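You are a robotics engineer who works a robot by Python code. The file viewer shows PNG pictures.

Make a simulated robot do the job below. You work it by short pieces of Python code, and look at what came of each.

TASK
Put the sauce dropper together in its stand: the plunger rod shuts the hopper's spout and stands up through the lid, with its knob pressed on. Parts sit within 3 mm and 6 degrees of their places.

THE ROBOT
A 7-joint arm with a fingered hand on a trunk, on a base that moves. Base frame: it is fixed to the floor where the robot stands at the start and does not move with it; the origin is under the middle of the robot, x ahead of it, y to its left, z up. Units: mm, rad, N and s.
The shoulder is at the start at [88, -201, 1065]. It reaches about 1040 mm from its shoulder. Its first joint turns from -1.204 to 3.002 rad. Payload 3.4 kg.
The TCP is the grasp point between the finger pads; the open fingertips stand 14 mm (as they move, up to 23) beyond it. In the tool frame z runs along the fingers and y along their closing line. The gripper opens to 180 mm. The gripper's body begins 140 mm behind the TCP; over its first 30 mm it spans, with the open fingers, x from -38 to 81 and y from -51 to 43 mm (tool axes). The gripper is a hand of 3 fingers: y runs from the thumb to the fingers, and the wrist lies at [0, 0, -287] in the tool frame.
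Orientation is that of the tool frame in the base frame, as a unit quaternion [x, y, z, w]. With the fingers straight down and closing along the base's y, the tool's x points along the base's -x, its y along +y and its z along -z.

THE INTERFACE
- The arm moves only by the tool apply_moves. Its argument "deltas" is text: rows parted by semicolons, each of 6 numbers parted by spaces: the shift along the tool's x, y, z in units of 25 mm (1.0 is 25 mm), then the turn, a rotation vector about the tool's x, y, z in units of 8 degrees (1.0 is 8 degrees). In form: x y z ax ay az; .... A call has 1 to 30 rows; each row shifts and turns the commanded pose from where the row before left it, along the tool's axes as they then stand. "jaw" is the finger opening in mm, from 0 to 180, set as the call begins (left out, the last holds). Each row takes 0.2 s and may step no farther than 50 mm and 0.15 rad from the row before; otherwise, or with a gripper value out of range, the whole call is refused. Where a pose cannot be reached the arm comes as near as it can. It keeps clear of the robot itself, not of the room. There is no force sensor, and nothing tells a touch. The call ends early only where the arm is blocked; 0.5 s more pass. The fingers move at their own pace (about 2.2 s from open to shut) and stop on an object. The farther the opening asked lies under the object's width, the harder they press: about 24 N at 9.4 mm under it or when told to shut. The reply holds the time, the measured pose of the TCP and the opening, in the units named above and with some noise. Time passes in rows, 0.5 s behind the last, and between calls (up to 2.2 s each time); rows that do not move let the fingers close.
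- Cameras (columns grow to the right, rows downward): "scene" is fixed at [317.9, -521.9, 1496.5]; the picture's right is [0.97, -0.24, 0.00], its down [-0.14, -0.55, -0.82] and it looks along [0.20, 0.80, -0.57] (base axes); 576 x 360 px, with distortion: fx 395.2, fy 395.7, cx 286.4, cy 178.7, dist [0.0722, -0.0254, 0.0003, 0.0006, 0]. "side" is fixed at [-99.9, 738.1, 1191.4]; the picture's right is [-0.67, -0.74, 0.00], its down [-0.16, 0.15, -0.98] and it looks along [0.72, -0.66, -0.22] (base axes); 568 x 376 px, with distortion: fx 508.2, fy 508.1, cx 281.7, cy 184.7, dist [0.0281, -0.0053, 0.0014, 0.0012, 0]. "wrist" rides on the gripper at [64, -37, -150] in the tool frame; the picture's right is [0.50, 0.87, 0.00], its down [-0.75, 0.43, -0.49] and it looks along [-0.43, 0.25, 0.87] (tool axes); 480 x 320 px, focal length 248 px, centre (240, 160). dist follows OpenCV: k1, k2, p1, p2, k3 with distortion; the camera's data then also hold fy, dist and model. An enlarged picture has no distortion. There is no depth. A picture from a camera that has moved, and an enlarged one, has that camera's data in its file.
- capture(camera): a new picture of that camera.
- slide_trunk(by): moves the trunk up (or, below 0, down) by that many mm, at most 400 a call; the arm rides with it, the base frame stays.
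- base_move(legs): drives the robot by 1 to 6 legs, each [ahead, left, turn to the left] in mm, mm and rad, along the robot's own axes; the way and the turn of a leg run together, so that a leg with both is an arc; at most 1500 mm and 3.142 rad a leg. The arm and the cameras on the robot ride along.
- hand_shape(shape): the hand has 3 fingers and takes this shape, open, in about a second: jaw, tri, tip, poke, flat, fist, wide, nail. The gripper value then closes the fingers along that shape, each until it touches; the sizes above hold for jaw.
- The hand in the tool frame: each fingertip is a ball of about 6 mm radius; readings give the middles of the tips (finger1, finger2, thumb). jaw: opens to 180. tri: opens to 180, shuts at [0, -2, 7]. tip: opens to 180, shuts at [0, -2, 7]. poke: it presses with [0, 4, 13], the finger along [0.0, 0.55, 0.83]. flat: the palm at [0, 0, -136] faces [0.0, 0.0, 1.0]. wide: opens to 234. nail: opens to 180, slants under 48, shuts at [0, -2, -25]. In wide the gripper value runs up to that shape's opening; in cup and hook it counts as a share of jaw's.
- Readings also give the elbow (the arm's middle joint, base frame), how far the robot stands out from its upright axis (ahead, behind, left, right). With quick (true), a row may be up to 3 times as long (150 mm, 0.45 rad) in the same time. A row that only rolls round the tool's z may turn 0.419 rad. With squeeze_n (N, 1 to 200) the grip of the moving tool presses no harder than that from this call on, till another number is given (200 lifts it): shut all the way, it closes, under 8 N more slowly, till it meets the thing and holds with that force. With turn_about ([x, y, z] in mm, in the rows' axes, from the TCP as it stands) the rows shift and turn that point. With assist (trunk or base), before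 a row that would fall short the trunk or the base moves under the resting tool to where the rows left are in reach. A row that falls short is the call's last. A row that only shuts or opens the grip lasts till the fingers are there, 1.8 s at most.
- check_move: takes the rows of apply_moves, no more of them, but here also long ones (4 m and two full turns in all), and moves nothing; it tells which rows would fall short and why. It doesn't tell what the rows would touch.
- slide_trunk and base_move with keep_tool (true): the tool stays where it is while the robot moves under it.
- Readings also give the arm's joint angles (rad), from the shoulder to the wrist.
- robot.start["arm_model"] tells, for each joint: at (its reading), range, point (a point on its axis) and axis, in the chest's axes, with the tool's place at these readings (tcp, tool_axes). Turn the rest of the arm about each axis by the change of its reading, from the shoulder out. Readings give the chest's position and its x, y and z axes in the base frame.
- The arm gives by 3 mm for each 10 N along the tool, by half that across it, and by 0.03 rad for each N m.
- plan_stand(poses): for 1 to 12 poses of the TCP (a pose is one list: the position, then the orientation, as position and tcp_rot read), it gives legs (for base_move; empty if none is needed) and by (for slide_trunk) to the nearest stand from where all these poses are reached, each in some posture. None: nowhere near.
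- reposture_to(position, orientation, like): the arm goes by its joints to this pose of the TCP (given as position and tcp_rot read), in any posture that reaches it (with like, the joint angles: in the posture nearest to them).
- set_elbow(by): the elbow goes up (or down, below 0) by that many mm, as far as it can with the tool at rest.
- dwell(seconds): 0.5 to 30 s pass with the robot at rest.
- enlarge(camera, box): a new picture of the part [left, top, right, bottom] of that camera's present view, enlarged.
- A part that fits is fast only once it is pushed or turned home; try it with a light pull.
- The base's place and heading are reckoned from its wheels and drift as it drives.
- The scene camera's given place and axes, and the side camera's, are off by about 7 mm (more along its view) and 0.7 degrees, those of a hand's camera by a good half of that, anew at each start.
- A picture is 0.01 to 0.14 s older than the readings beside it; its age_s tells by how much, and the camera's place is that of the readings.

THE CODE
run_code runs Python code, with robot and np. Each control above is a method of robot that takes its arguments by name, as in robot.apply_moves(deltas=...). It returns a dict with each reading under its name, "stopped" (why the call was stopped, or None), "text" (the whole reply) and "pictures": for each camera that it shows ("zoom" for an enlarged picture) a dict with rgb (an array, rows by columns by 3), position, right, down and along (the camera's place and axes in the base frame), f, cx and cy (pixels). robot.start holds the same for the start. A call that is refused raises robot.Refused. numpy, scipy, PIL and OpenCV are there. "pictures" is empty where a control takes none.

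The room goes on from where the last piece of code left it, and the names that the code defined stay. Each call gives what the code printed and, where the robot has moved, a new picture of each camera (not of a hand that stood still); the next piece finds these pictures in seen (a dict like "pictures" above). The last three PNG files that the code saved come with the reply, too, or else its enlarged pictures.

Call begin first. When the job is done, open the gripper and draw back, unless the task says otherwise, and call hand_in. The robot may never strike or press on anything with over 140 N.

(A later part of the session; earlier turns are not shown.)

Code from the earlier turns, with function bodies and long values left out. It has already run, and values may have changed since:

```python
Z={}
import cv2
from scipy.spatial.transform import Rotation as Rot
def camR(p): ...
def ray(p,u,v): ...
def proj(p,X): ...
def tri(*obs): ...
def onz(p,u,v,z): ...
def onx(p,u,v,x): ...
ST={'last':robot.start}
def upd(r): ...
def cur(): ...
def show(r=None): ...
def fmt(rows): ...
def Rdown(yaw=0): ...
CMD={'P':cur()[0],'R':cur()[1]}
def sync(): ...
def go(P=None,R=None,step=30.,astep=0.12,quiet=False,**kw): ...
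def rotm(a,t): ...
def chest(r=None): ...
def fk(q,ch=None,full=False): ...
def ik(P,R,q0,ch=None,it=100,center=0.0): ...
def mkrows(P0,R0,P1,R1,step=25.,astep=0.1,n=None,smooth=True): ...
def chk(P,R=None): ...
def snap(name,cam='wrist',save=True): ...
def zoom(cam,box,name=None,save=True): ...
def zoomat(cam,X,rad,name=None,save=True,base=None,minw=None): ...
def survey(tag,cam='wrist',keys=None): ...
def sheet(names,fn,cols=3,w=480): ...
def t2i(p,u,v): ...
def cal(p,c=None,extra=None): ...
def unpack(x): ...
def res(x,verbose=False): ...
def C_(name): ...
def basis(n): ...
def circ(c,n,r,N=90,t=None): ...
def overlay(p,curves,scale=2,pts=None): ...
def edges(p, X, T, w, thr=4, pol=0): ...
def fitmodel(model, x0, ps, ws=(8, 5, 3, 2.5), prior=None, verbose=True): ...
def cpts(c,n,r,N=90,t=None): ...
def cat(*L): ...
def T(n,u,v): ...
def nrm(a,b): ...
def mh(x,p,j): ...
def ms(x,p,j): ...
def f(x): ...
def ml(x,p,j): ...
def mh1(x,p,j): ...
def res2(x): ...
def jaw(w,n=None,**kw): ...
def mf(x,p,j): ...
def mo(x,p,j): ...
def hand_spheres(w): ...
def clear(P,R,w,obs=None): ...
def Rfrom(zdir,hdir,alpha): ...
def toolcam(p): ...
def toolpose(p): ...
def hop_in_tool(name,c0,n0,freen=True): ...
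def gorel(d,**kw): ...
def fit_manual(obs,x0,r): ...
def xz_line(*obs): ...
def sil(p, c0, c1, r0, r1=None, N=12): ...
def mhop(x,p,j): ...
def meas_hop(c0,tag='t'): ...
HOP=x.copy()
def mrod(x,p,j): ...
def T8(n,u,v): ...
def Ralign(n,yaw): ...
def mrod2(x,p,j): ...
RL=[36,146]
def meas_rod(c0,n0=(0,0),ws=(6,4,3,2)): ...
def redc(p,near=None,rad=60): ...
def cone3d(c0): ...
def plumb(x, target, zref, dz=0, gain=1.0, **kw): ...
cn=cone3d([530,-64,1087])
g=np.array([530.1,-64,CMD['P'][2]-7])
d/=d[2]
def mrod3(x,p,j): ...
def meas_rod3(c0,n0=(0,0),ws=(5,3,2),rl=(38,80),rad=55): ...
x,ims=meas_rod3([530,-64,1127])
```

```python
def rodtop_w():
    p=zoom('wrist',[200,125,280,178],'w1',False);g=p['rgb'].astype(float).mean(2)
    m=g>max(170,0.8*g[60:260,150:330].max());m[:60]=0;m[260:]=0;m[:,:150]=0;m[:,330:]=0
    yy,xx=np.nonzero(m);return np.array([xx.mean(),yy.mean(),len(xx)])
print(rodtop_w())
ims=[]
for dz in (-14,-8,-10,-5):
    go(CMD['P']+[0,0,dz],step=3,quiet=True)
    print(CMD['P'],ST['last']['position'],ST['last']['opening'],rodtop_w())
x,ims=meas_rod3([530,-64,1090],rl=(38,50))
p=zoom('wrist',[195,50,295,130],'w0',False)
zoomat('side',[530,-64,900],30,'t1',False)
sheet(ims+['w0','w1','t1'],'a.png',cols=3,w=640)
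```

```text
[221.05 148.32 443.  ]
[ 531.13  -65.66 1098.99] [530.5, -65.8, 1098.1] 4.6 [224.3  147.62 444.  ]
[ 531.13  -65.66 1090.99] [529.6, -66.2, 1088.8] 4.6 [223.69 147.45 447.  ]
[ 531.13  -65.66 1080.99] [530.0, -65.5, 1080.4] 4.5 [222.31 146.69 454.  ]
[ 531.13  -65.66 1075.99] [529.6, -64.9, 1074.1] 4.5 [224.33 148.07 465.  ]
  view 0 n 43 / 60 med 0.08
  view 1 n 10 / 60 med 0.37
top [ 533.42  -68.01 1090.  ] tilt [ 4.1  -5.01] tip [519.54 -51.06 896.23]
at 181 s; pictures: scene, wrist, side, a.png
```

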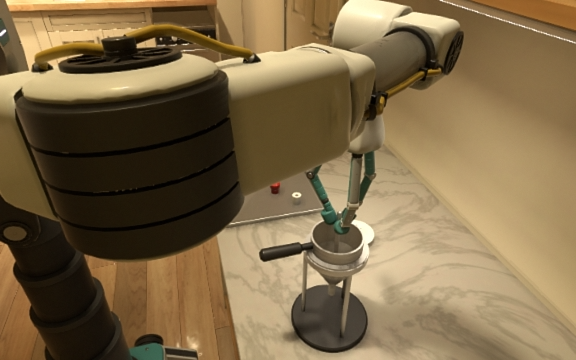

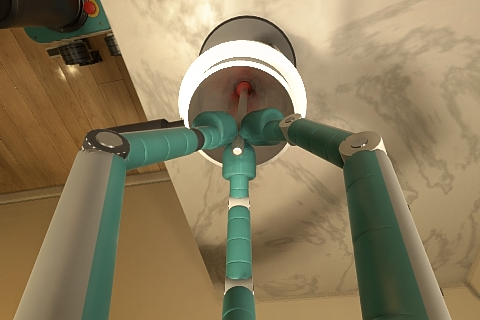

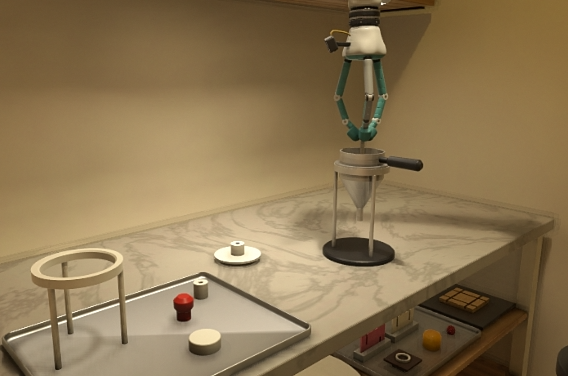

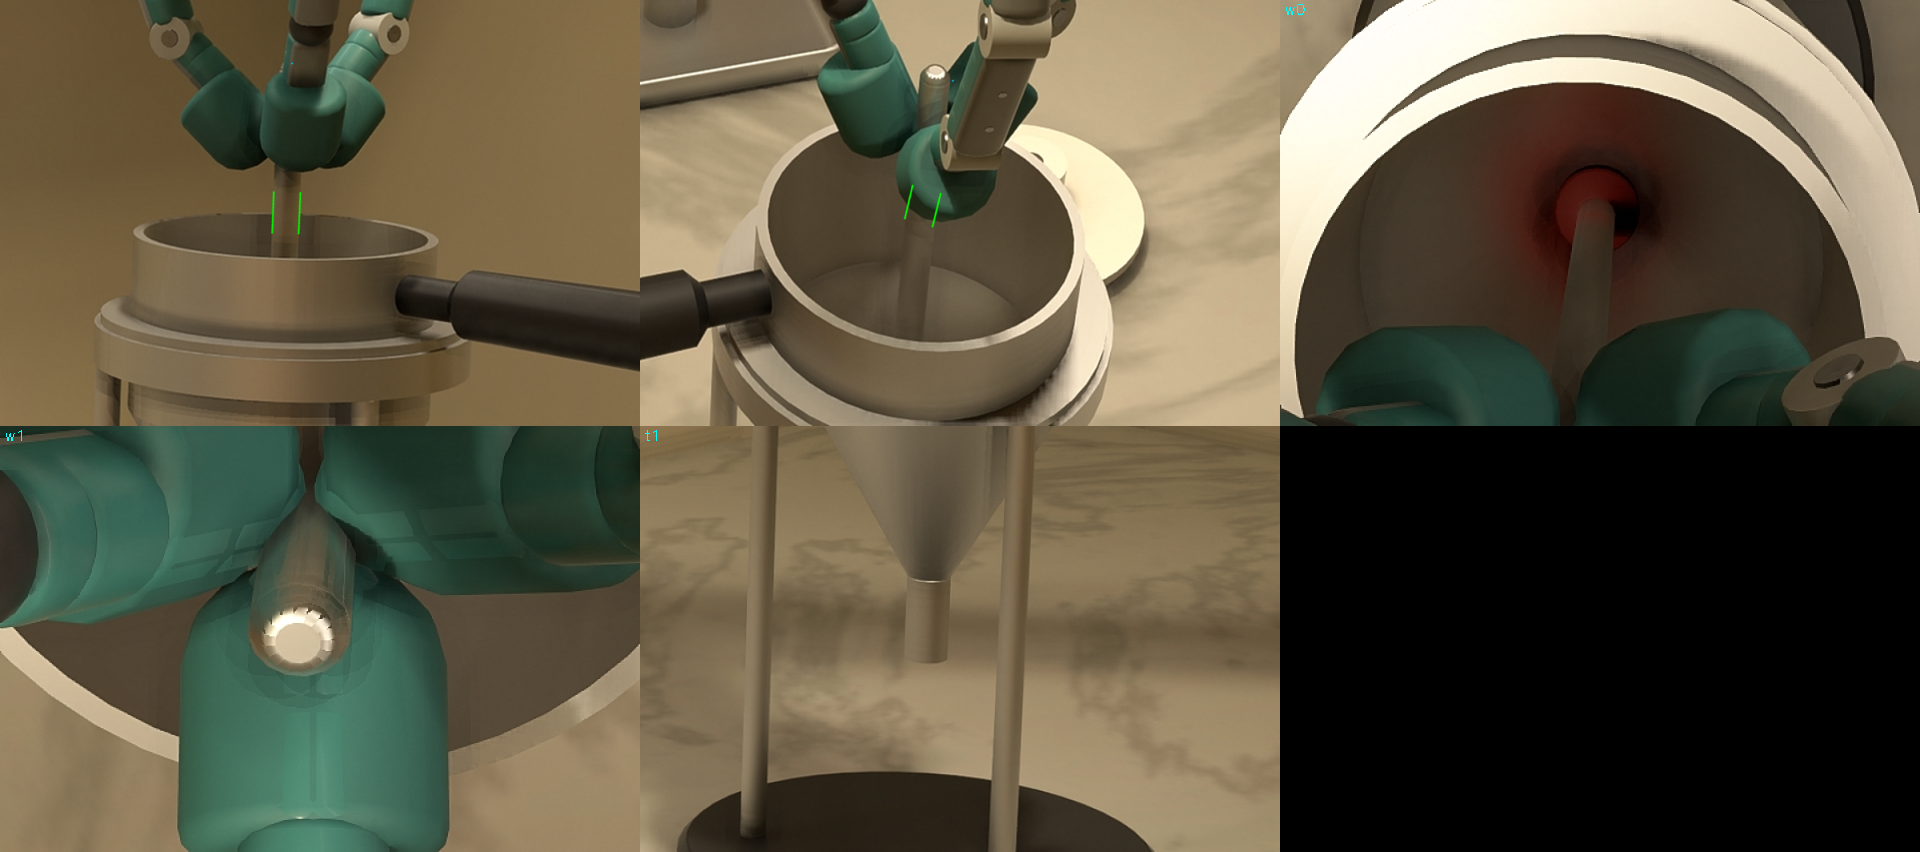

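```python
def rodtop_sc(z0,xy=None):
    xy=HOP[:2] if xy is None else xy
    zoomat('scene',[*xy,z0],20,'t2',False);p=C_('t2');u,v=proj(p,[*xy,z0])[0]
    g=p['rgb'].astype(float).mean(2);m=np.zeros(g.shape,bool);m[int(v)-22:int(v)+22,int(u)-15:int(u)+15]=1
    m&=g>0.88*g[m].max();yy,xx=np.nonzero(m)
    o,d=ray(p,xx.mean(),yy.mean());t=((np.array(xy)-o[:2])@d[:2])/(d[:2]@d[:2]);return o+t*d
print(rodtop_sc(1090))
for dz in (-2,-2,-2):
    go(CMD['P']+[0,0,dz],step=2,quiet=True)
    print(CMD['P'],ST['last']['position'],ST['last']['opening'],rodtop_w(),rodtop_sc(1087))
p=zoom('wrist',[195,50,295,130],'w0',False)
zoomat('side',[530,-64,900],30,'t1',False)
sheet(['w0','t2','t1'],'a.png',cols=3,w=640)
```

```text
[ 530.49  -64.16 1089.32]
[ 531.13  -65.66 1073.99] [528.2, -66.1, 1073.7] 4.5 [224.47 148.63 504.  ] [ 530.19  -64.03 1087.48]
[ 531.13  -65.66 1071.99] [529.9, -65.0, 1071.3] 4.6 [224.13 149.49 462.  ] [ 530.3   -64.08 1087.34]
[ 531.13  -65.66 1069.99] [530.1, -64.7, 1070.9] 4.9 [224.91 151.08 474.  ] [ 530.12  -63.99 1087.61]
at 183 s; pictures: scene, wrist, side, a.png
```

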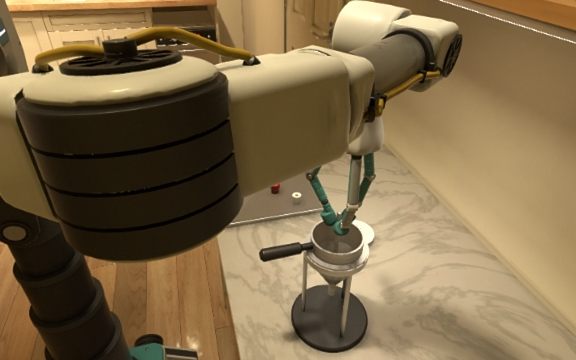

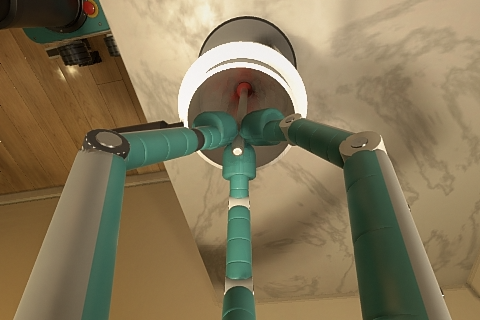

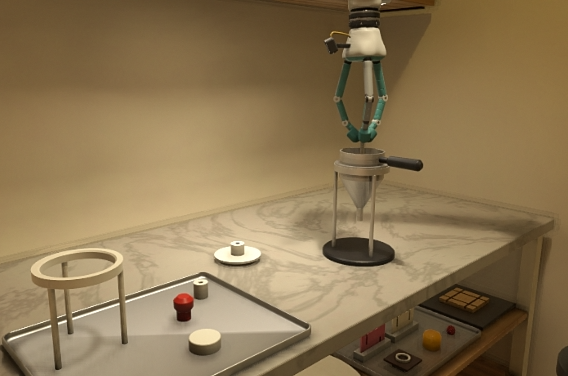

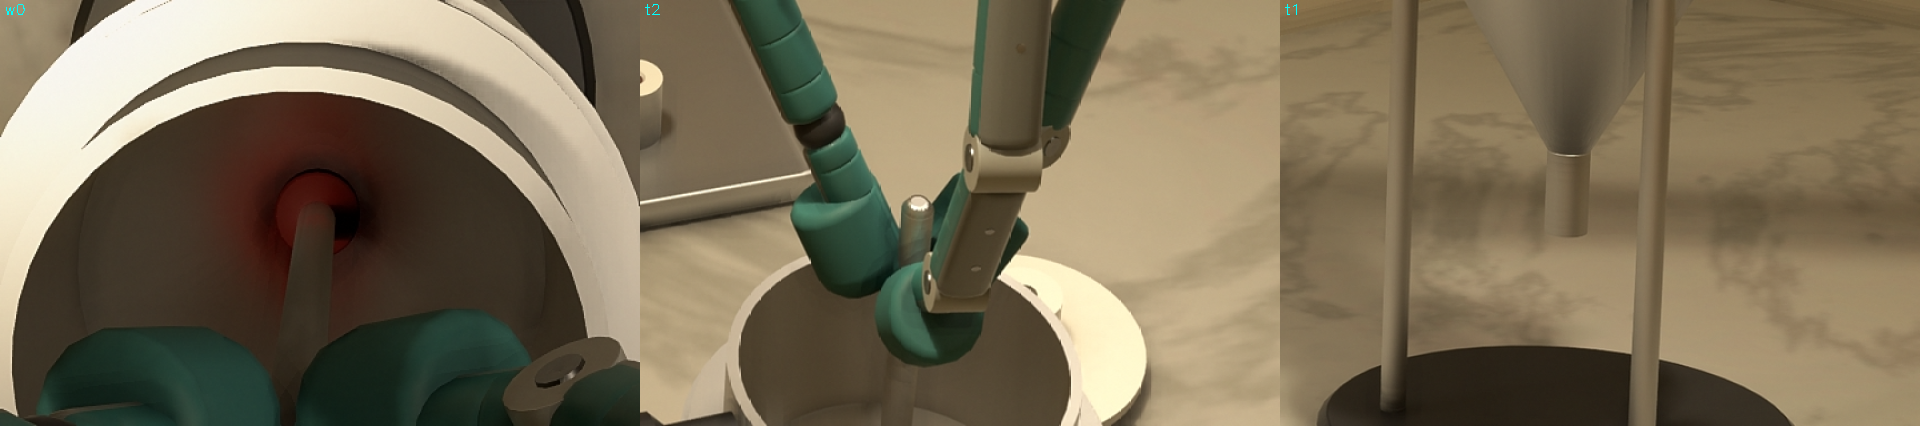

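```python
go(CMD['P']+[0,0,3],step=2,quiet=True)
r=jaw(11,3);print(r['opening'])
r=jaw(40,3);print(r['opening'])
go(CMD['P']+[0,0,60],step=12)
r=upd(robot.dwell(seconds=1))
def rodtop2(c0,ws=(4,3,2)):
    c0=np.array(c0,float)
    zoomat('side',c0-[0,0,20],20,'r1',False);zoomat('scene',c0-[0,0,20],20,'r2',False)
    ps=[C_('r1'),C_('r2')]
    def m(x,p,j):
        c=x[:3];n=c-np.array([*HOP[:2],908]);n/=np.linalg.norm(n)
        L_=[sil(p,c-4*n,c-RLEN[0]*n,3.9,N=30)]
        return cat(*L_)
    x=fitmodel(m,c0,ps,ws=ws,prior=lambda x:[(x[2]-c0[2])*10])
    return x,[overlay(p,[m(x,p,0)[0],circ(x,[0,0,1],2.4,16)],scale=3) for p in ps]
RLEN=[40]
x,ims=rodtop2([530,-64,1087.4],ws=(14,8,4,2));print(x)
zoomat('wrist',[530,-64,1030],60,'w0',False)
sheet(ims+[overlay(C_('w0'),[circ(x,[0,0,1],3.9,16),circ(HOP[:3],[0,0,1],41.85)])],'a.png',cols=3,w=640)
```

```text
11.2
40.4
pos [528.3, -65.5, 1130.8] rot [0.906, 0.422, -0.019, -0.012] open 40.5 stopped None
  q [1.908, 0.869, -1.806, 1.569, -1.333, 1.621, -1.765] elbow [282.5, -310.7, 1406.3] trunk [-431.0, 111.0] base [1.1, 164.3, 0.005]
  err [-2.83  0.16 -2.19] [0.28, -0.05, -0.06]
  view 0 n 45 / 60 med 0.14
  view 1 n 59 / 60 med 0.4
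[ 529.98  -61.96 1087.4 ]
at 190 s; pictures: scene, wrist, side, a.png
```

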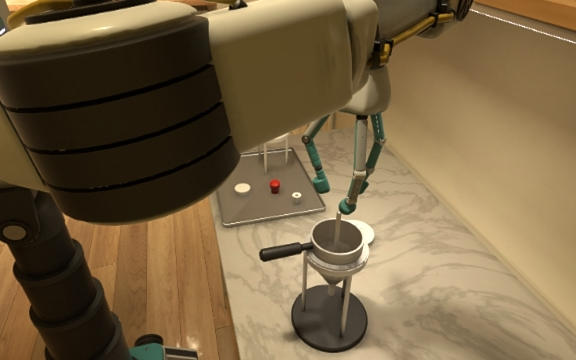

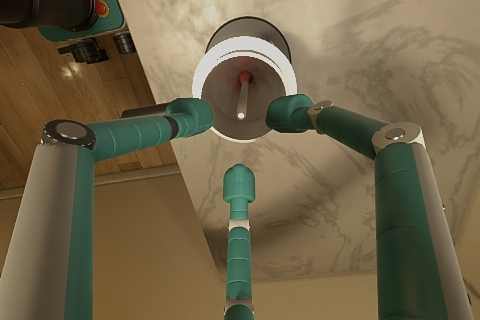

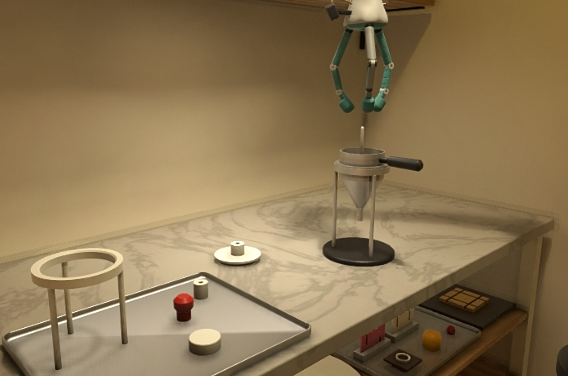

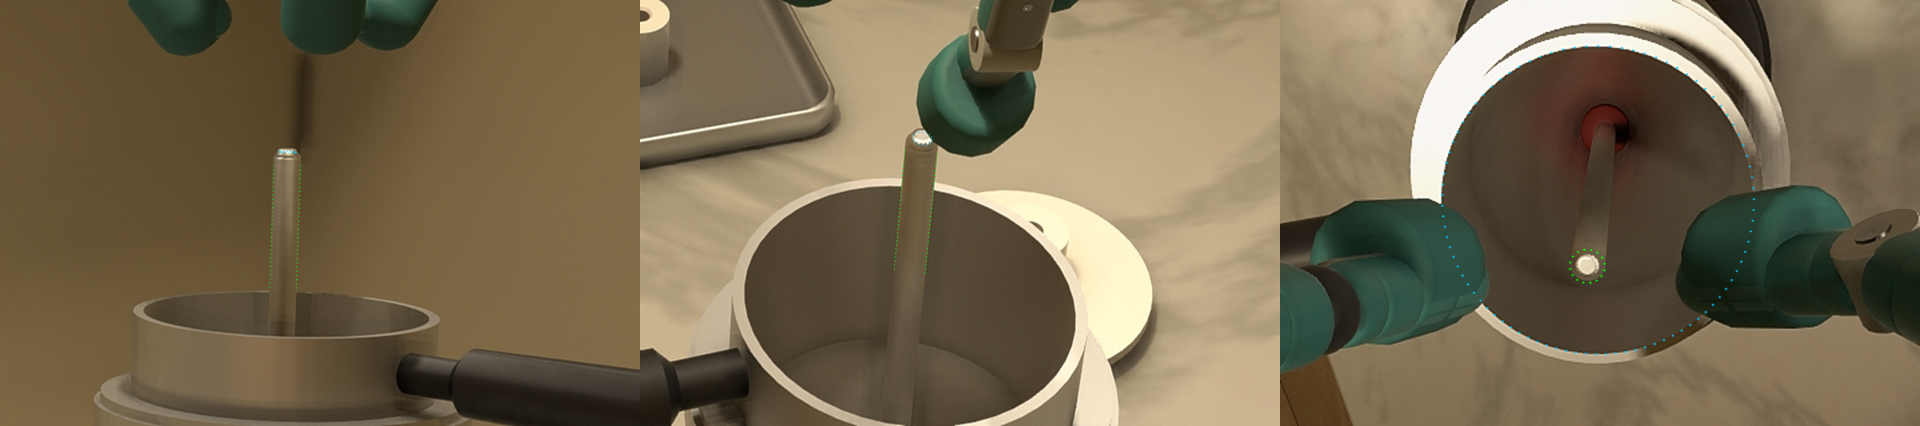

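```python
LID=np.array([672.16,143.83,855.66])
q=ST['last']['joint angles']
for P in ([600,100,1100],[672,144,950],[672,144,853]):
    qq,e,m,pts=ik(P,Rdown(-130),q,center=0.3);print(P,qq,round(e,4),m.min().round(2),pts[3],pts[5])
go([590,110,1130],Rdown(-130),step=22,jaw=52,squeeze_n=200,quiet=True)
go([650,144,960],step=22,quiet=True)
go([672.2,143.5,895],step=15)
r=upd(robot.dwell(seconds=1))
def mlid(x,p,j):
    c=x[:3];n=nrm(x[3],x[4]);n=n*x[5] if len(x)>5 else n
    return cat(cpts(c,n,13.96,N=40),cpts(c,n,LH,N=20),cpts(c-SG*22*n,n,46.95,N=90))
LH=4.7
def lid_in_tool(c0,n0=(0,0),ws=(10,6,3,2)):
    global SG;SG=-1
    Pt,Rt=cur();zoomat('wrist',Pt+Rt.apply(np.array(c0)+[0,0,15]),52,'w0',False);p=toolcam(Z['w0'])
    x=fitmodel(mlid,[*c0,*n0],[p],ws=ws,prior=lambda x:(x[3:5]-n0)*30)
    print('lid in tool',x[:3],np.degrees(x[3:5]));return x,overlay(p,[mlid(x,p,0)[0]])
x,im=lid_in_tool([0,0,39.3])
sheet([im],'a.png',cols=1,w=900)
```

```text
[600, 100, 1100] [ 1.81  0.44 -1.8   1.27 -1.34  1.52 -1.65] 0.0 0.49 [ 376.59 -178.17 1398.75] [ 600.09  100.01 1387.26]
[672, 144, 950] [ 1.5   0.2  -1.7   0.82 -1.53  1.42 -1.83] 0.0 0.59 [ 405.3   -87.18 1289.45] [ 672.09  144.   1237.26]
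[672, 144, 853] [ 1.34  0.14 -1.65  0.68 -1.64  1.32 -1.89] 0.0 0.55 [ 397.31  -65.28 1229.99] [ 672.08  144.   1140.26]
pos [671.4, 144.2, 896.0] rot [0.906, 0.423, 0.002, -0.002] open 51.8 stopped None
  q [1.485, 0.187, -1.857, 0.803, -1.426, 1.285, -1.834] elbow [403.3, -79.0, 1280.4] trunk [-431.0, 111.0] base [1.1, 164.3, 0.005]
  err [-0.8  0.7  1. ] [0.3, -0.11, 0.05]
  view 0 n 120 / 150 med 0.13
lid in tool [-1.36  1.11 39.84] [-0.24  0.03]
at 200 s; pictures: scene, wrist, side, a.png
```

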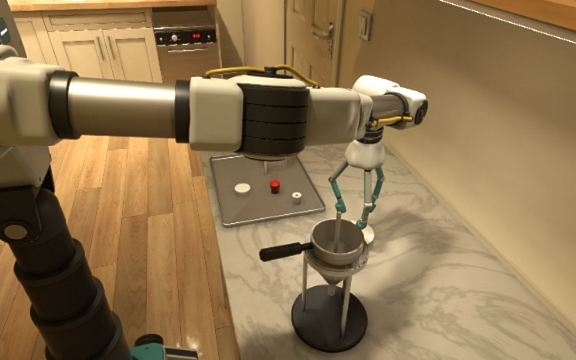

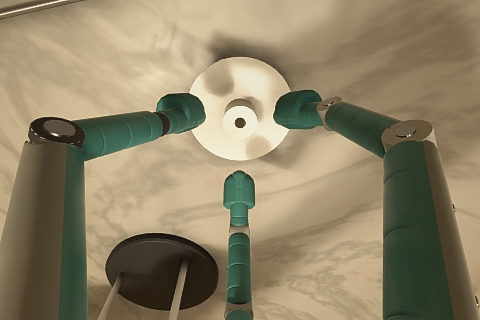

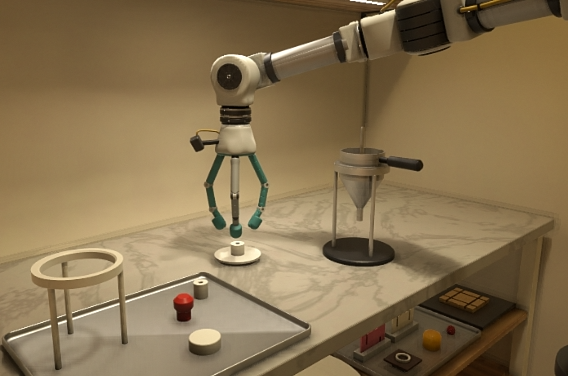

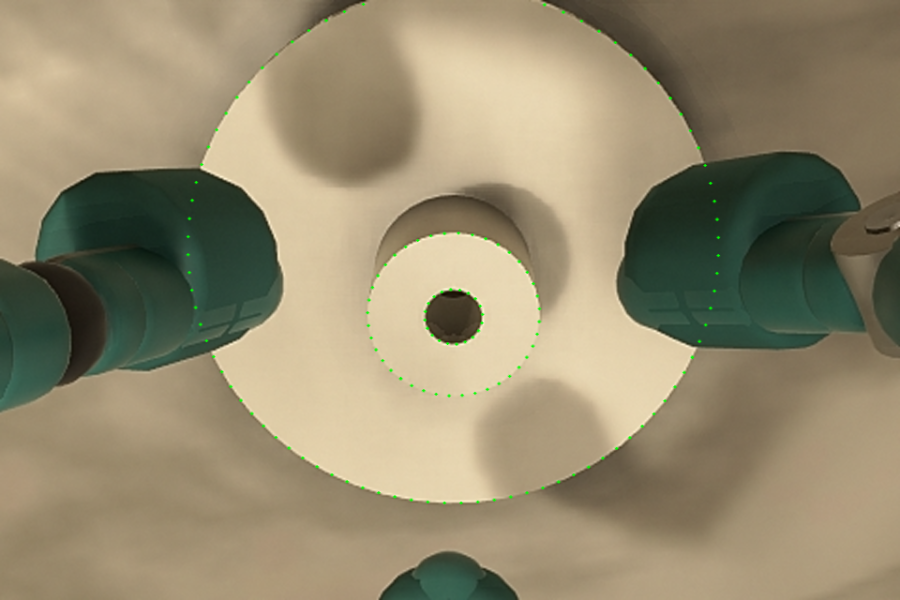

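```python
gorel([x[0],x[1],20],step=8,jaw=42,quiet=True)
gorel([0,0,21],step=6)
x,im0=lid_in_tool([0,0,-1.2])
zoomat('side',LID,40,'t1',False)
r=jaw(33,2);print(r['opening'])
r=jaw(0,5,squeeze_n=18);print(r['opening'],r['fingertips'])
x,im1=lid_in_tool([0,0,-1.2])
go(CMD['P']+[0,0,25],step=6)
r=upd(robot.dwell(seconds=1));print(r['opening'],r['fingertips'])
x,im2=lid_in_tool(x[:3])
zoomat('side',LID+[0,0,15],40,'t2',False)
sheet([im0,'t1',im2,'t2'],'a.png',cols=2,w=700)
```

```text
pos [670.6, 144.2, 855.1] rot [0.906, 0.423, 0.001, 0.0] open 42.3 stopped None
  q [1.422, 0.162, -1.866, 0.738, -1.44, 1.239, -1.866] elbow [399.2, -66.7, 1258.5] trunk [-431.0, 111.0] base [1.1, 164.3, 0.005]
  err [-1.58  2.45  1.1 ] [0.05, -0.1, 0.05]
  view 0 n 116 / 150 med 0.13
lid in tool [ 0.01  0.11 -0.02] [-0.15  0.04]
33.5
21.7 [[14.3, 8.0, 7.5], [-15.0, 9.8, 6.9], [-0.8, -17.1, 7.2]]
  view 0 n 116 / 150 med 0.13
lid in tool [-1.01  0.08 -1.32] [ 0.28 -0.42]
pos [670.5, 142.1, 877.9] rot [0.906, 0.423, 0.002, -0.001] open 22.2 stopped None
  q [1.468, 0.176, -1.888, 0.778, -1.407, 1.253, -1.85] elbow [405.5, -74.5, 1272.8] trunk [-431.0, 111.0] base [1.1, 164.3, 0.005]
  err [-1.68  0.35 -1.1 ] [0.2, -0.16, 0.05]
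22.2 [[13.5, 9.6, 7.3], [-15.6, 8.3, 7.2], [-0.8, -17.1, 7.2]]
  view 0 n 114 / 150 med 0.14
lid in tool [-1.53 -0.01 -1.25] [ 0.94 -0.32]
at 208 s; pictures: scene, wrist, side, a.png
```

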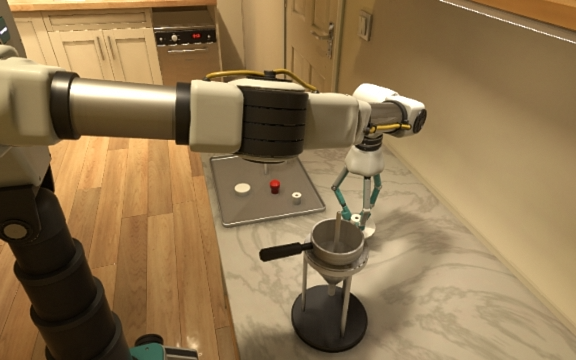

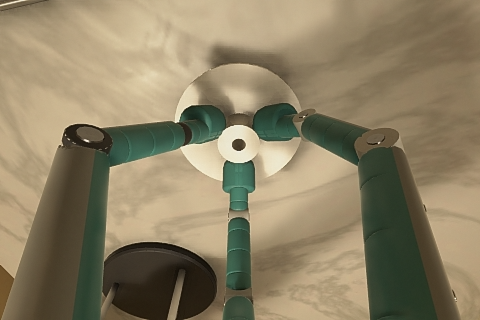

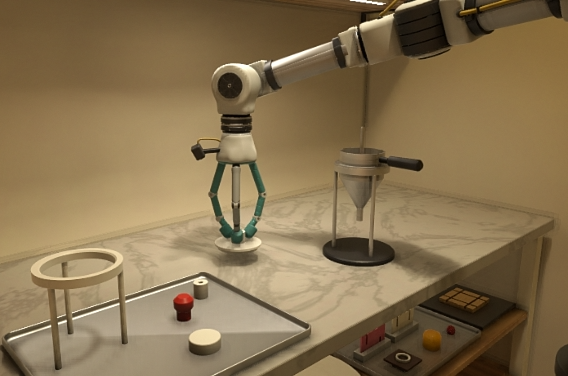

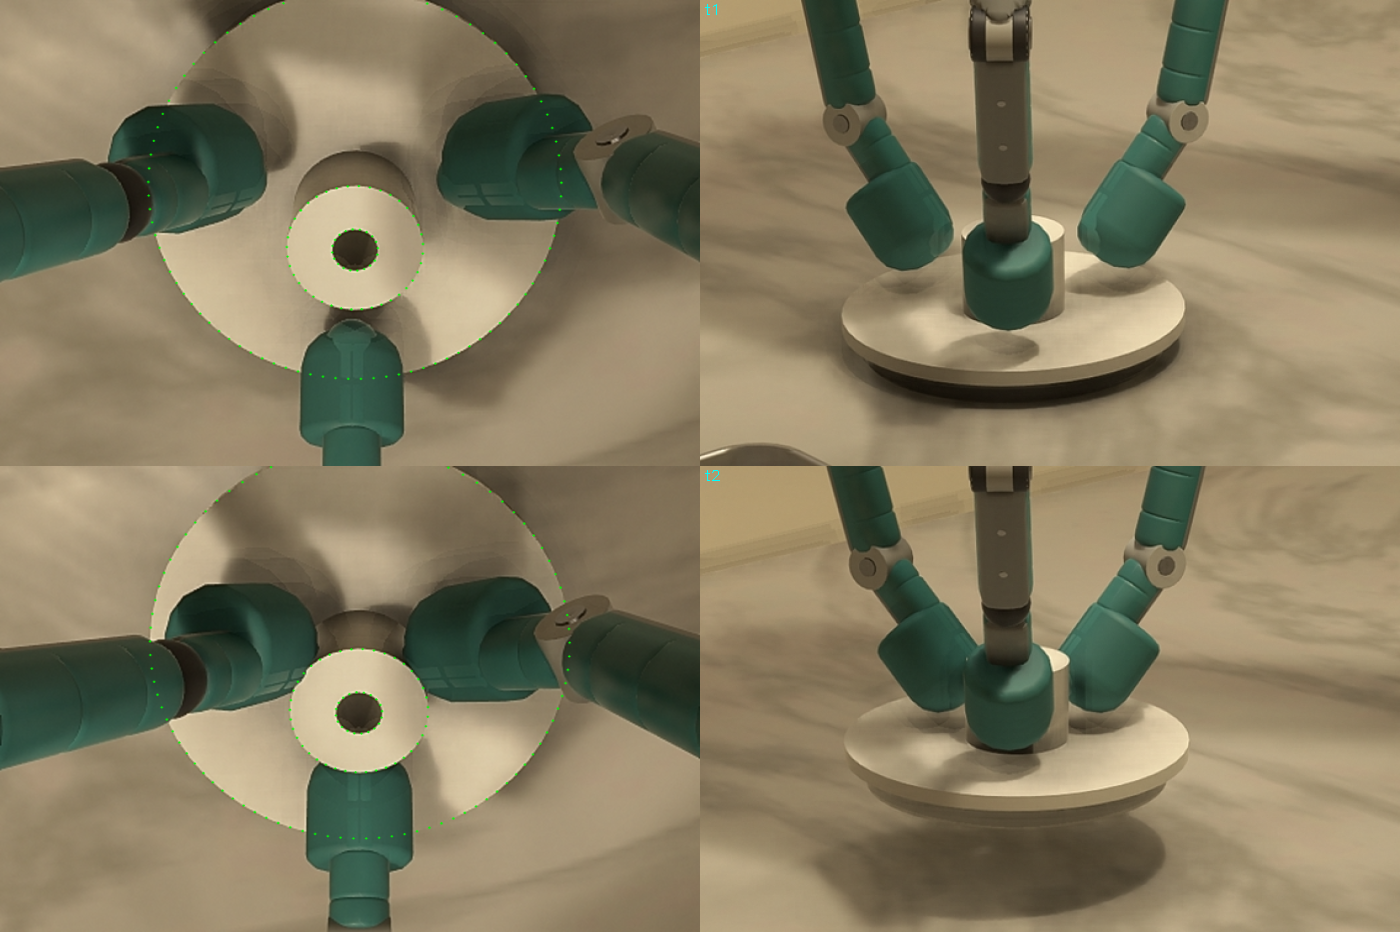

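```python
go([660,144,965],step=20,quiet=True)
go([580,110,1150],step=20,quiet=True)
xt=x.copy()
off=CMD['R'].apply(xt[:3]);print(off)
go([530-off[0],-62.8-off[1],1145],step=18,quiet=True)
go(CMD['P']+[0,0,-15],step=6)
r=upd(robot.dwell(seconds=1.5));print(r['opening'])
xt,imw=lid_in_tool(xt[:3])
def mlid2(x,p,j):
    c=x[:3];n=nrm(x[3],x[4]);a,b,_=basis(n)
    v=np.array(p['position'])-c;t0=np.arctan2(v@b,v@a)
    near=t0+np.linspace(-1.45,1.45,40)
    return cat(cpts(c,n,13.96,N=40),cpts(c,n,LH,N=20),cpts(c-22*n,n,46.95,N=90),cpts(c-26*n,n,46.95,t=near),sil(p,c-22.3*n,c-25.7*n,46.95,N=5))
def meas_lid(c0,n0=(0,0),ws=(7,5,3,2)):
    c0=np.array(c0,float)
    zoomat('side',c0-[0,0,30],42,'l1',False);zoomat('scene',c0-[0,0,22],45,'l2',False)
    ps=[C_('l1'),C_('l2')]
    x=fitmodel(mlid2,[*c0,*n0],ps,ws=ws)
    n=nrm(*x[3:5]);print('lid top',x[:3],'tilt',np.degrees(x[3:5]),'bottom',x[:3]-35*n)
    return x,[overlay(p,[mlid2(x,p,0)[0]]) for p in ps]
c0=CMD['P']+CMD['R'].apply(xt[:3])+[0,0.8,0]
xw,ims=meas_lid(c0)
sheet(ims+[imw],'a.png',cols=2,w=900)
```

```text
[-0.99 -1.17  1.25]
pos [529.6, -62.2, 1129.9] rot [0.906, 0.423, 0.002, -0.001] open 22.4 stopped None
  q [1.874, 0.888, -1.765, 1.62, -1.388, 1.599, -1.728] elbow [279.5, -316.6, 1405.1] trunk [-435.0, 107.0] base [1.1, 164.3, 0.005]
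  err [-1.39 -0.57 -0.1 ] [0.2, -0.16, 0.05]
22.4
  view 0 n 116 / 150 med 0.13
lid in tool [-1.5  -0.69 -1.55] [0.99 0.33]
  view 0 n 156 / 200 med 0.07
  view 1 n 170 / 200 med 0.15
lid top [ 529.59  -61.05 1131.36] tilt [-1.11 -0.61] bottom [ 530.26  -60.68 1096.37]
at 221 s; pictures: scene, wrist, side, a.png
```

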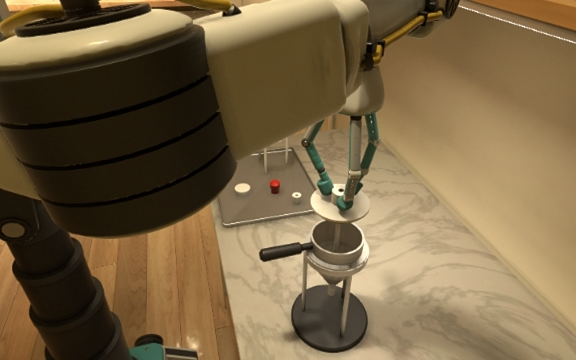

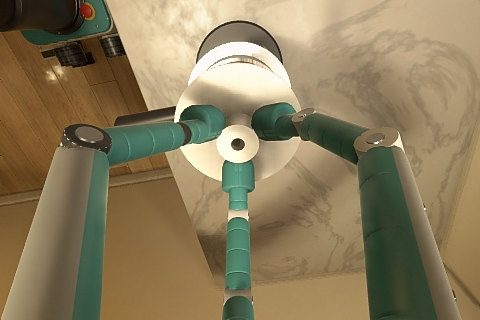

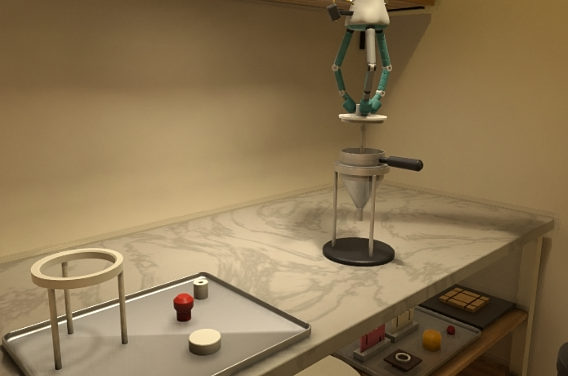

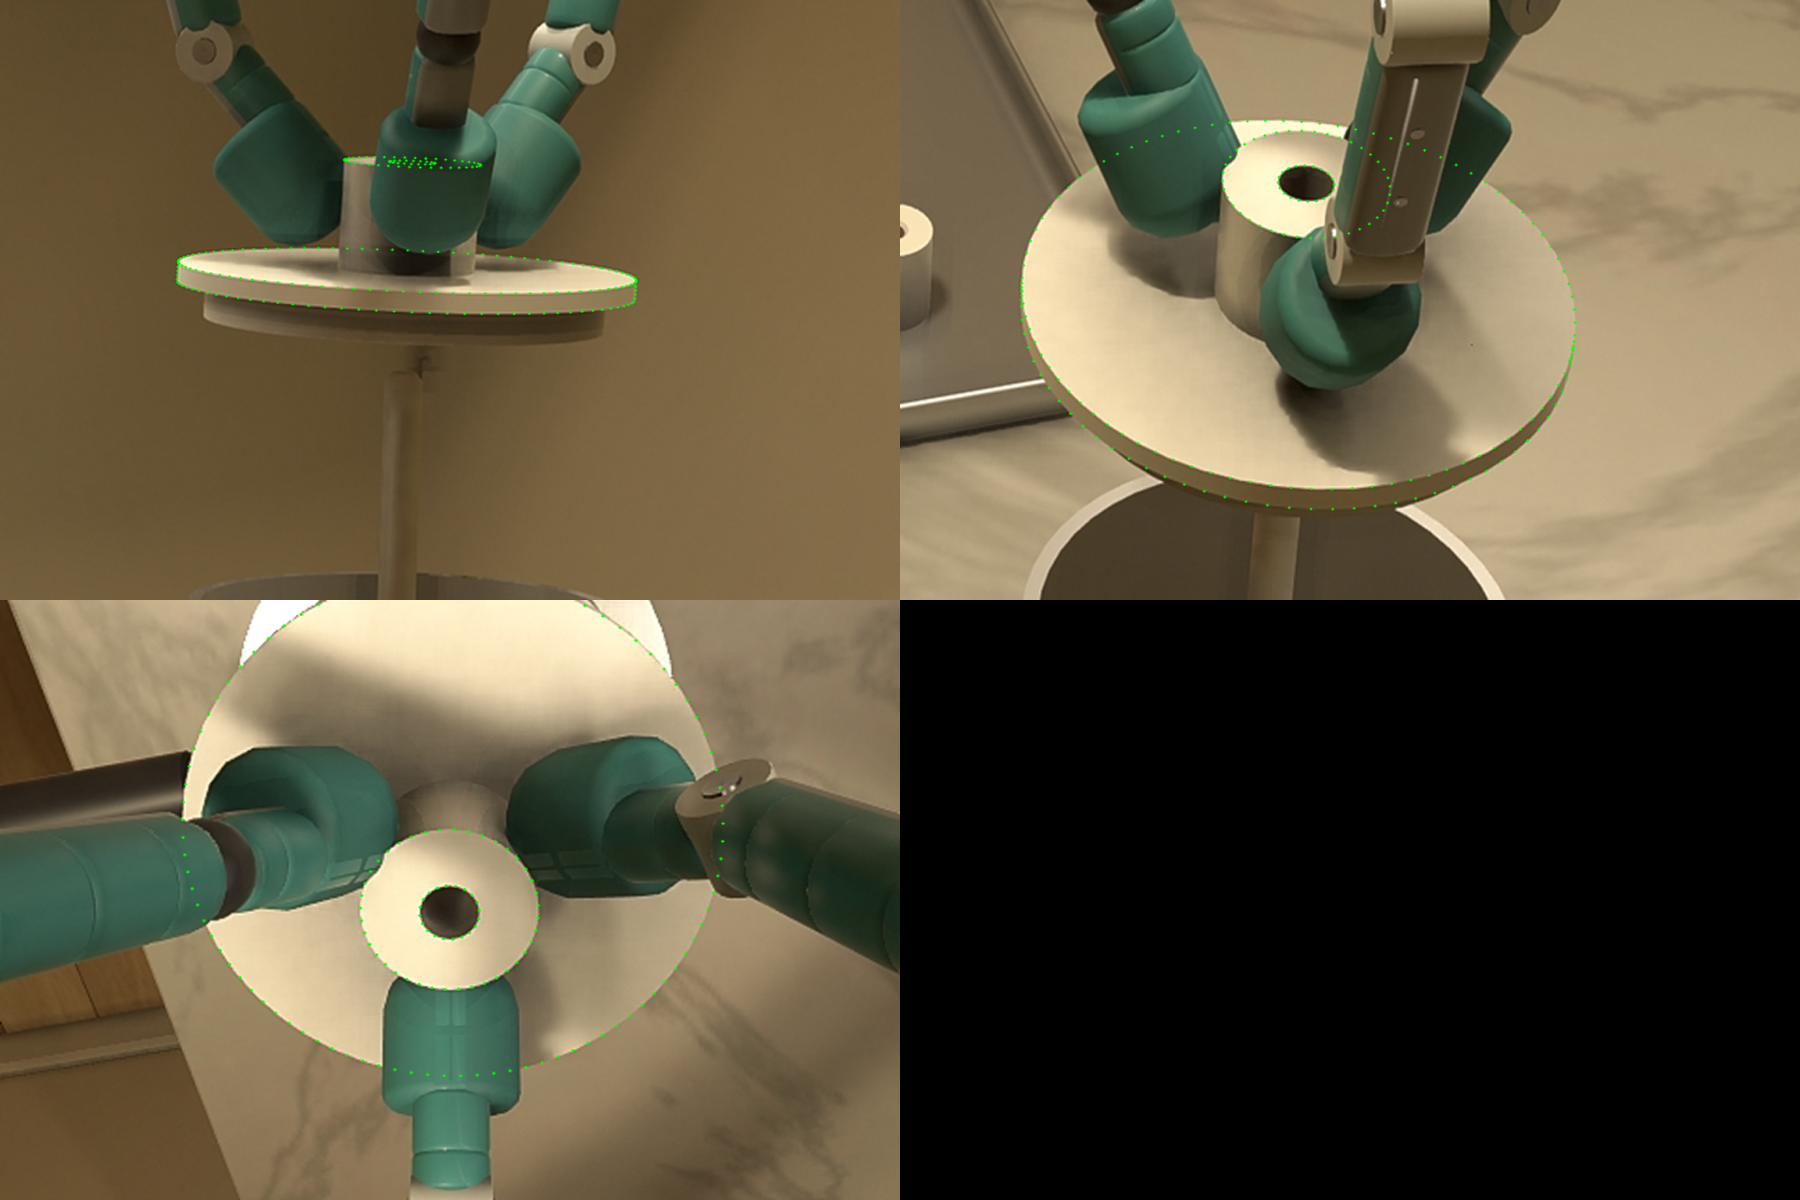

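```python
def rod_xy(c0,zlo,zhi,ws=(6,4,2)):
    ps=[C_('l1'),C_('l2')]
    def m(x,p,j):
        c=np.array([x[0],x[1],1087.4]);n=c-np.array([*HOP[:2],908]);n/=np.linalg.norm(n)
        lo,hi=(zlo[j],zhi[j])
        return sil(p,c-(1087.4-hi)*n,c-(1087.4-lo)*n,3.9,N=30)
    x=fitmodel(m,c0,ps,ws=ws);print('rod top xy',x);return x
rx=rod_xy([530,-62],(1055,1030),(1082,1050))
def align(xw,L_,target,dz=0,gain=1.0,**kw):
    # level the held part and bring its point L_ below its top over target
    n=nrm(*xw[3:5]);g=xw[:3]-L_*n
    dR=Rot.from_rotvec(np.cross(n,[0,0,1.])*gain)
    gc=CMD['P']+(g-xw[:3])+CMD['R'].apply(xt[:3])
    rel=CMD['R'].inv().apply(gc-CMD['P']);Rn=dR*CMD['R']
    gc=gc+[target[0]-g[0],target[1]-g[1],dz]
    return go(gc-Rn.apply(rel),Rn,**kw)
align(xw,33,rx,dz=-6,step=3,astep=0.008)
r=upd(robot.dwell(seconds=1))
xw,ims=meas_lid([*rx,xw[2]-6]);rx=rod_xy(rx,(1055,1025),(1082,1042))
sheet(ims,'a.png',cols=2,w=900)
```

```text
view 0 n 11 / 60 med 0.32
  view 1 n 11 / 60 med 0.34
rod top xy [530.07 -61.87]
pos [530.1, -62.5, 1123.1] rot [0.906, 0.423, -0.011, -0.001] open 22.5 stopped None
  q [1.864, 0.876, -1.77, 1.6, -1.386, 1.609, -1.735] elbow [283.4, -311.4, 1402.2] trunk [-435.0, 107.0] base [1.2, 164.3, 0.005]
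  err [-1.35 -0.04 -0.87] [0.18, 0.09, 0.05]
  view 0 n 159 / 200 med 0.08
  view 1 n 166 / 200 med 0.14
lid top [ 529.31  -62.36 1125.23] tilt [0.12 0.08] bottom [ 529.24  -62.4  1090.23]
  view 0 n 3 / 60 med 0.04
  view 1 n 8 / 60 med 0.35
rod top xy [530.18 -61.77]
at 224 s; pictures: scene, wrist, side, a.png
```

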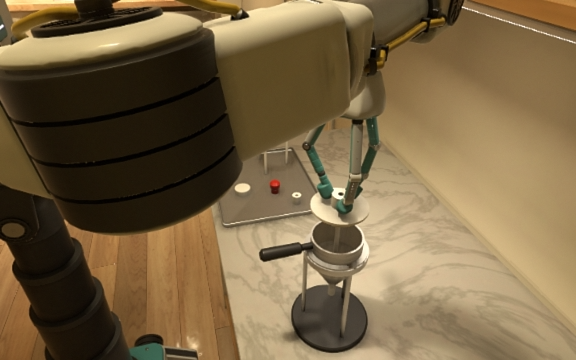

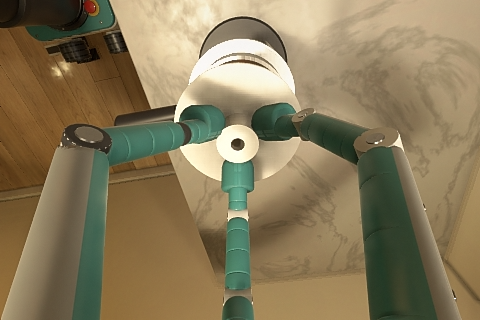

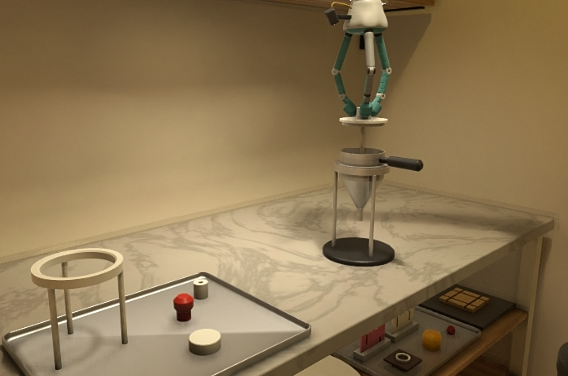

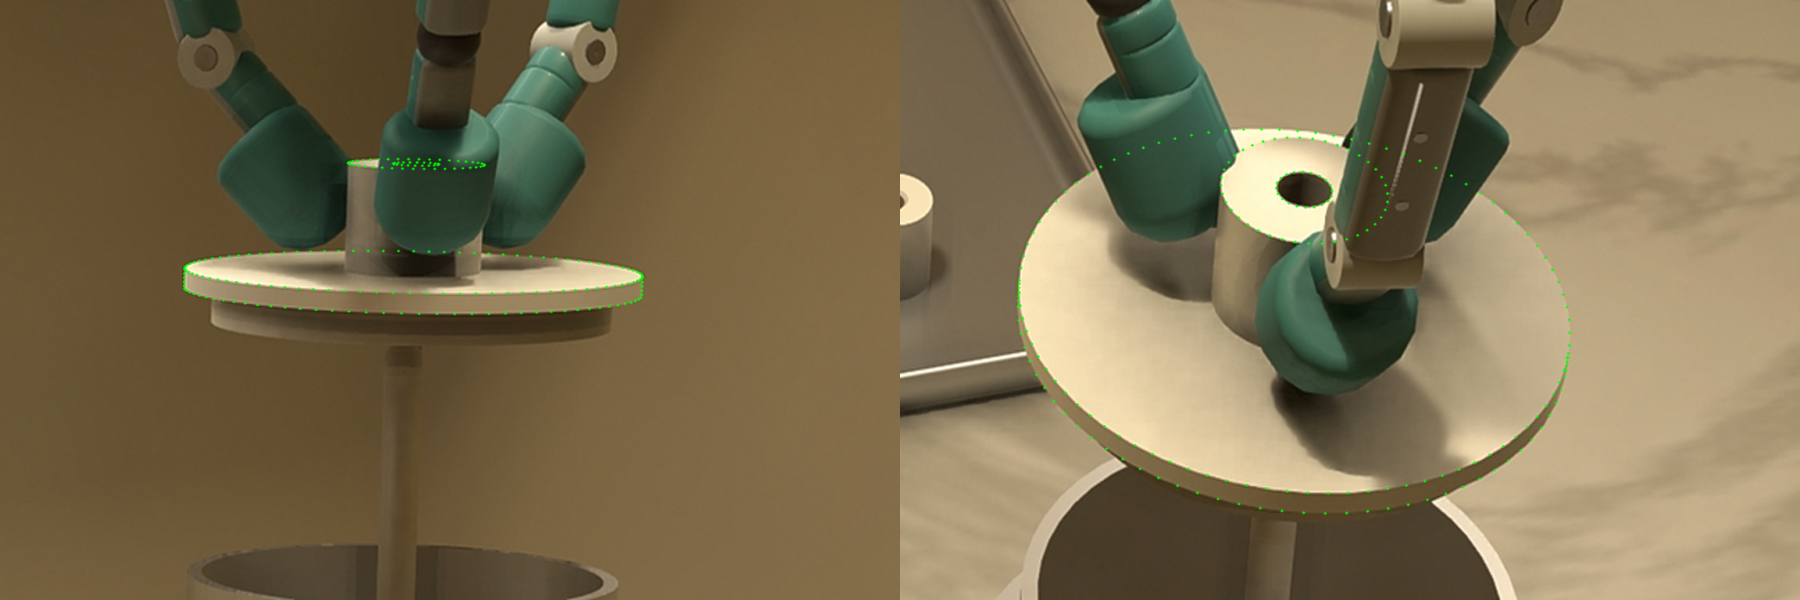

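```python
go(CMD['P']+[0.7,0.4,-2],step=1.5,quiet=True)
go(CMD['P']+[0,0,-5],step=1.5,quiet=True)
r=upd(robot.dwell(seconds=0.5))
xw,ims0=meas_lid([530,-62,xw[2]-7])
xt,imw=lid_in_tool(xt[:3])
if xw[2]<1119 and np.abs(np.degrees(xw[3:5])).max()<1:
    go(CMD['P']+[0,0,-8],step=2)
    xw,ims=meas_lid([530,-62,xw[2]-8])
    xt,imw=lid_in_tool(xt[:3])
sheet(ims+[imw],'a.png',cols=3,w=640)
```

```text
view 0 n 158 / 200 med 0.05
  view 1 n 163 / 200 med 0.16
lid top [ 530.19  -61.48 1118.87] tilt [0.08 0.19] bottom [ 530.14  -61.6  1083.87]
  view 0 n 117 / 150 med 0.15
lid in tool [-1.44 -0.84 -1.56] [0.82 0.55]
pos [531.0, -62.9, 1108.4] rot [0.906, 0.423, -0.011, -0.001] open 23.0 stopped None
  q [1.871, 0.874, -1.808, 1.606, -1.382, 1.576, -1.737] elbow [284.2, -315.4, 1401.0] trunk [-435.0, 107.0] base [1.1, 164.3, 0.005]
  err [-1.15 -0.84 -0.57] [0.18, 0.09, 0.05]
  view 0 n 158 / 200 med 0.06
  view 1 n 157 / 200 med 0.14
lid top [ 529.92  -62.3  1111.02] tilt [0.08 0.18] bottom [ 529.87  -62.4  1076.02]
  view 0 n 117 / 150 med 0.15
lid in tool [-1.42 -0.85 -1.62] [0.87 0.55]
at 229 s; pictures: scene, wrist, side, a.png
```

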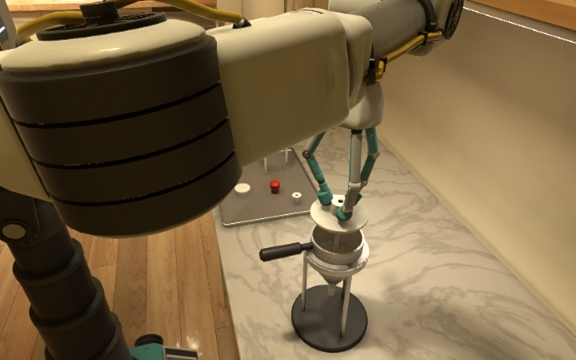

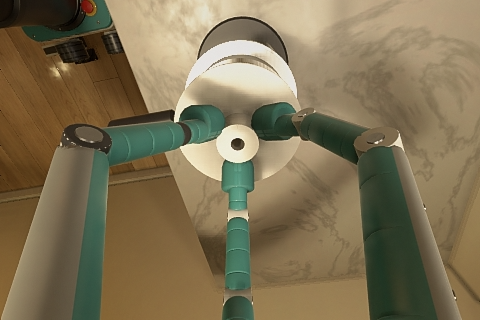

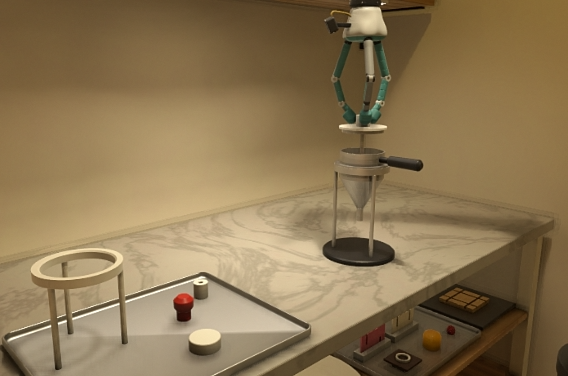

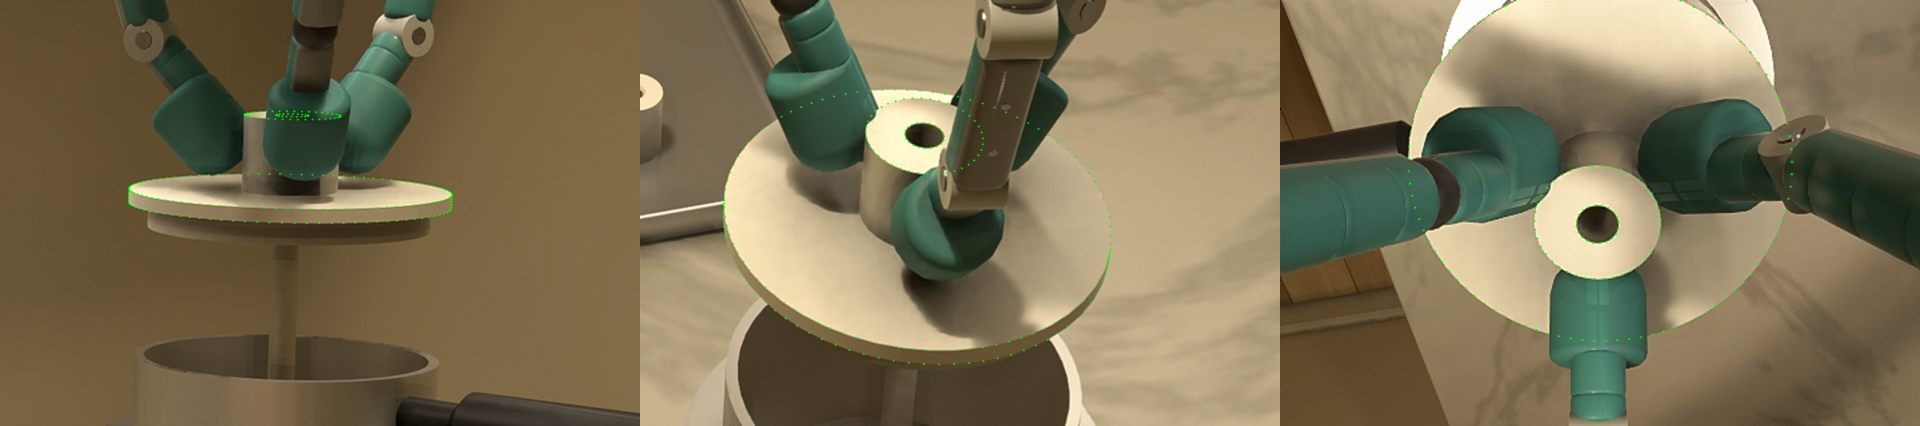

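```python
go(CMD['P']+[0.2,-1.7,-35],step=4)
r=upd(robot.dwell(seconds=0.8))
xw,ims=meas_lid([530.1,-64,1076])
xt,imw=lid_in_tool(xt[:3])
sheet(ims+[imw],'a.png',cols=3,w=640)
```

```text
pos [530.8, -65.7, 1073.3] rot [0.906, 0.423, -0.011, -0.001] open 23.0 stopped None
  q [1.815, 0.88, -1.819, 1.614, -1.421, 1.522, -1.733] elbow [285.9, -310.4, 1382.2] trunk [-435.0, 107.0] base [1.1, 164.3, 0.005]
  err [-1.55 -1.94 -0.67] [0.18, 0.09, 0.05]
  view 0 n 153 / 200 med 0.05
  view 1 n 153 / 200 med 0.13
lid top [ 530.89  -63.62 1075.69] tilt [0.08 0.17] bottom [ 530.84  -63.73 1040.69]
  view 0 n 111 / 150 med 0.13
lid in tool [-1.44 -0.88 -1.57] [0.83 0.58]
at 234 s; pictures: scene, wrist, side, a.png
```

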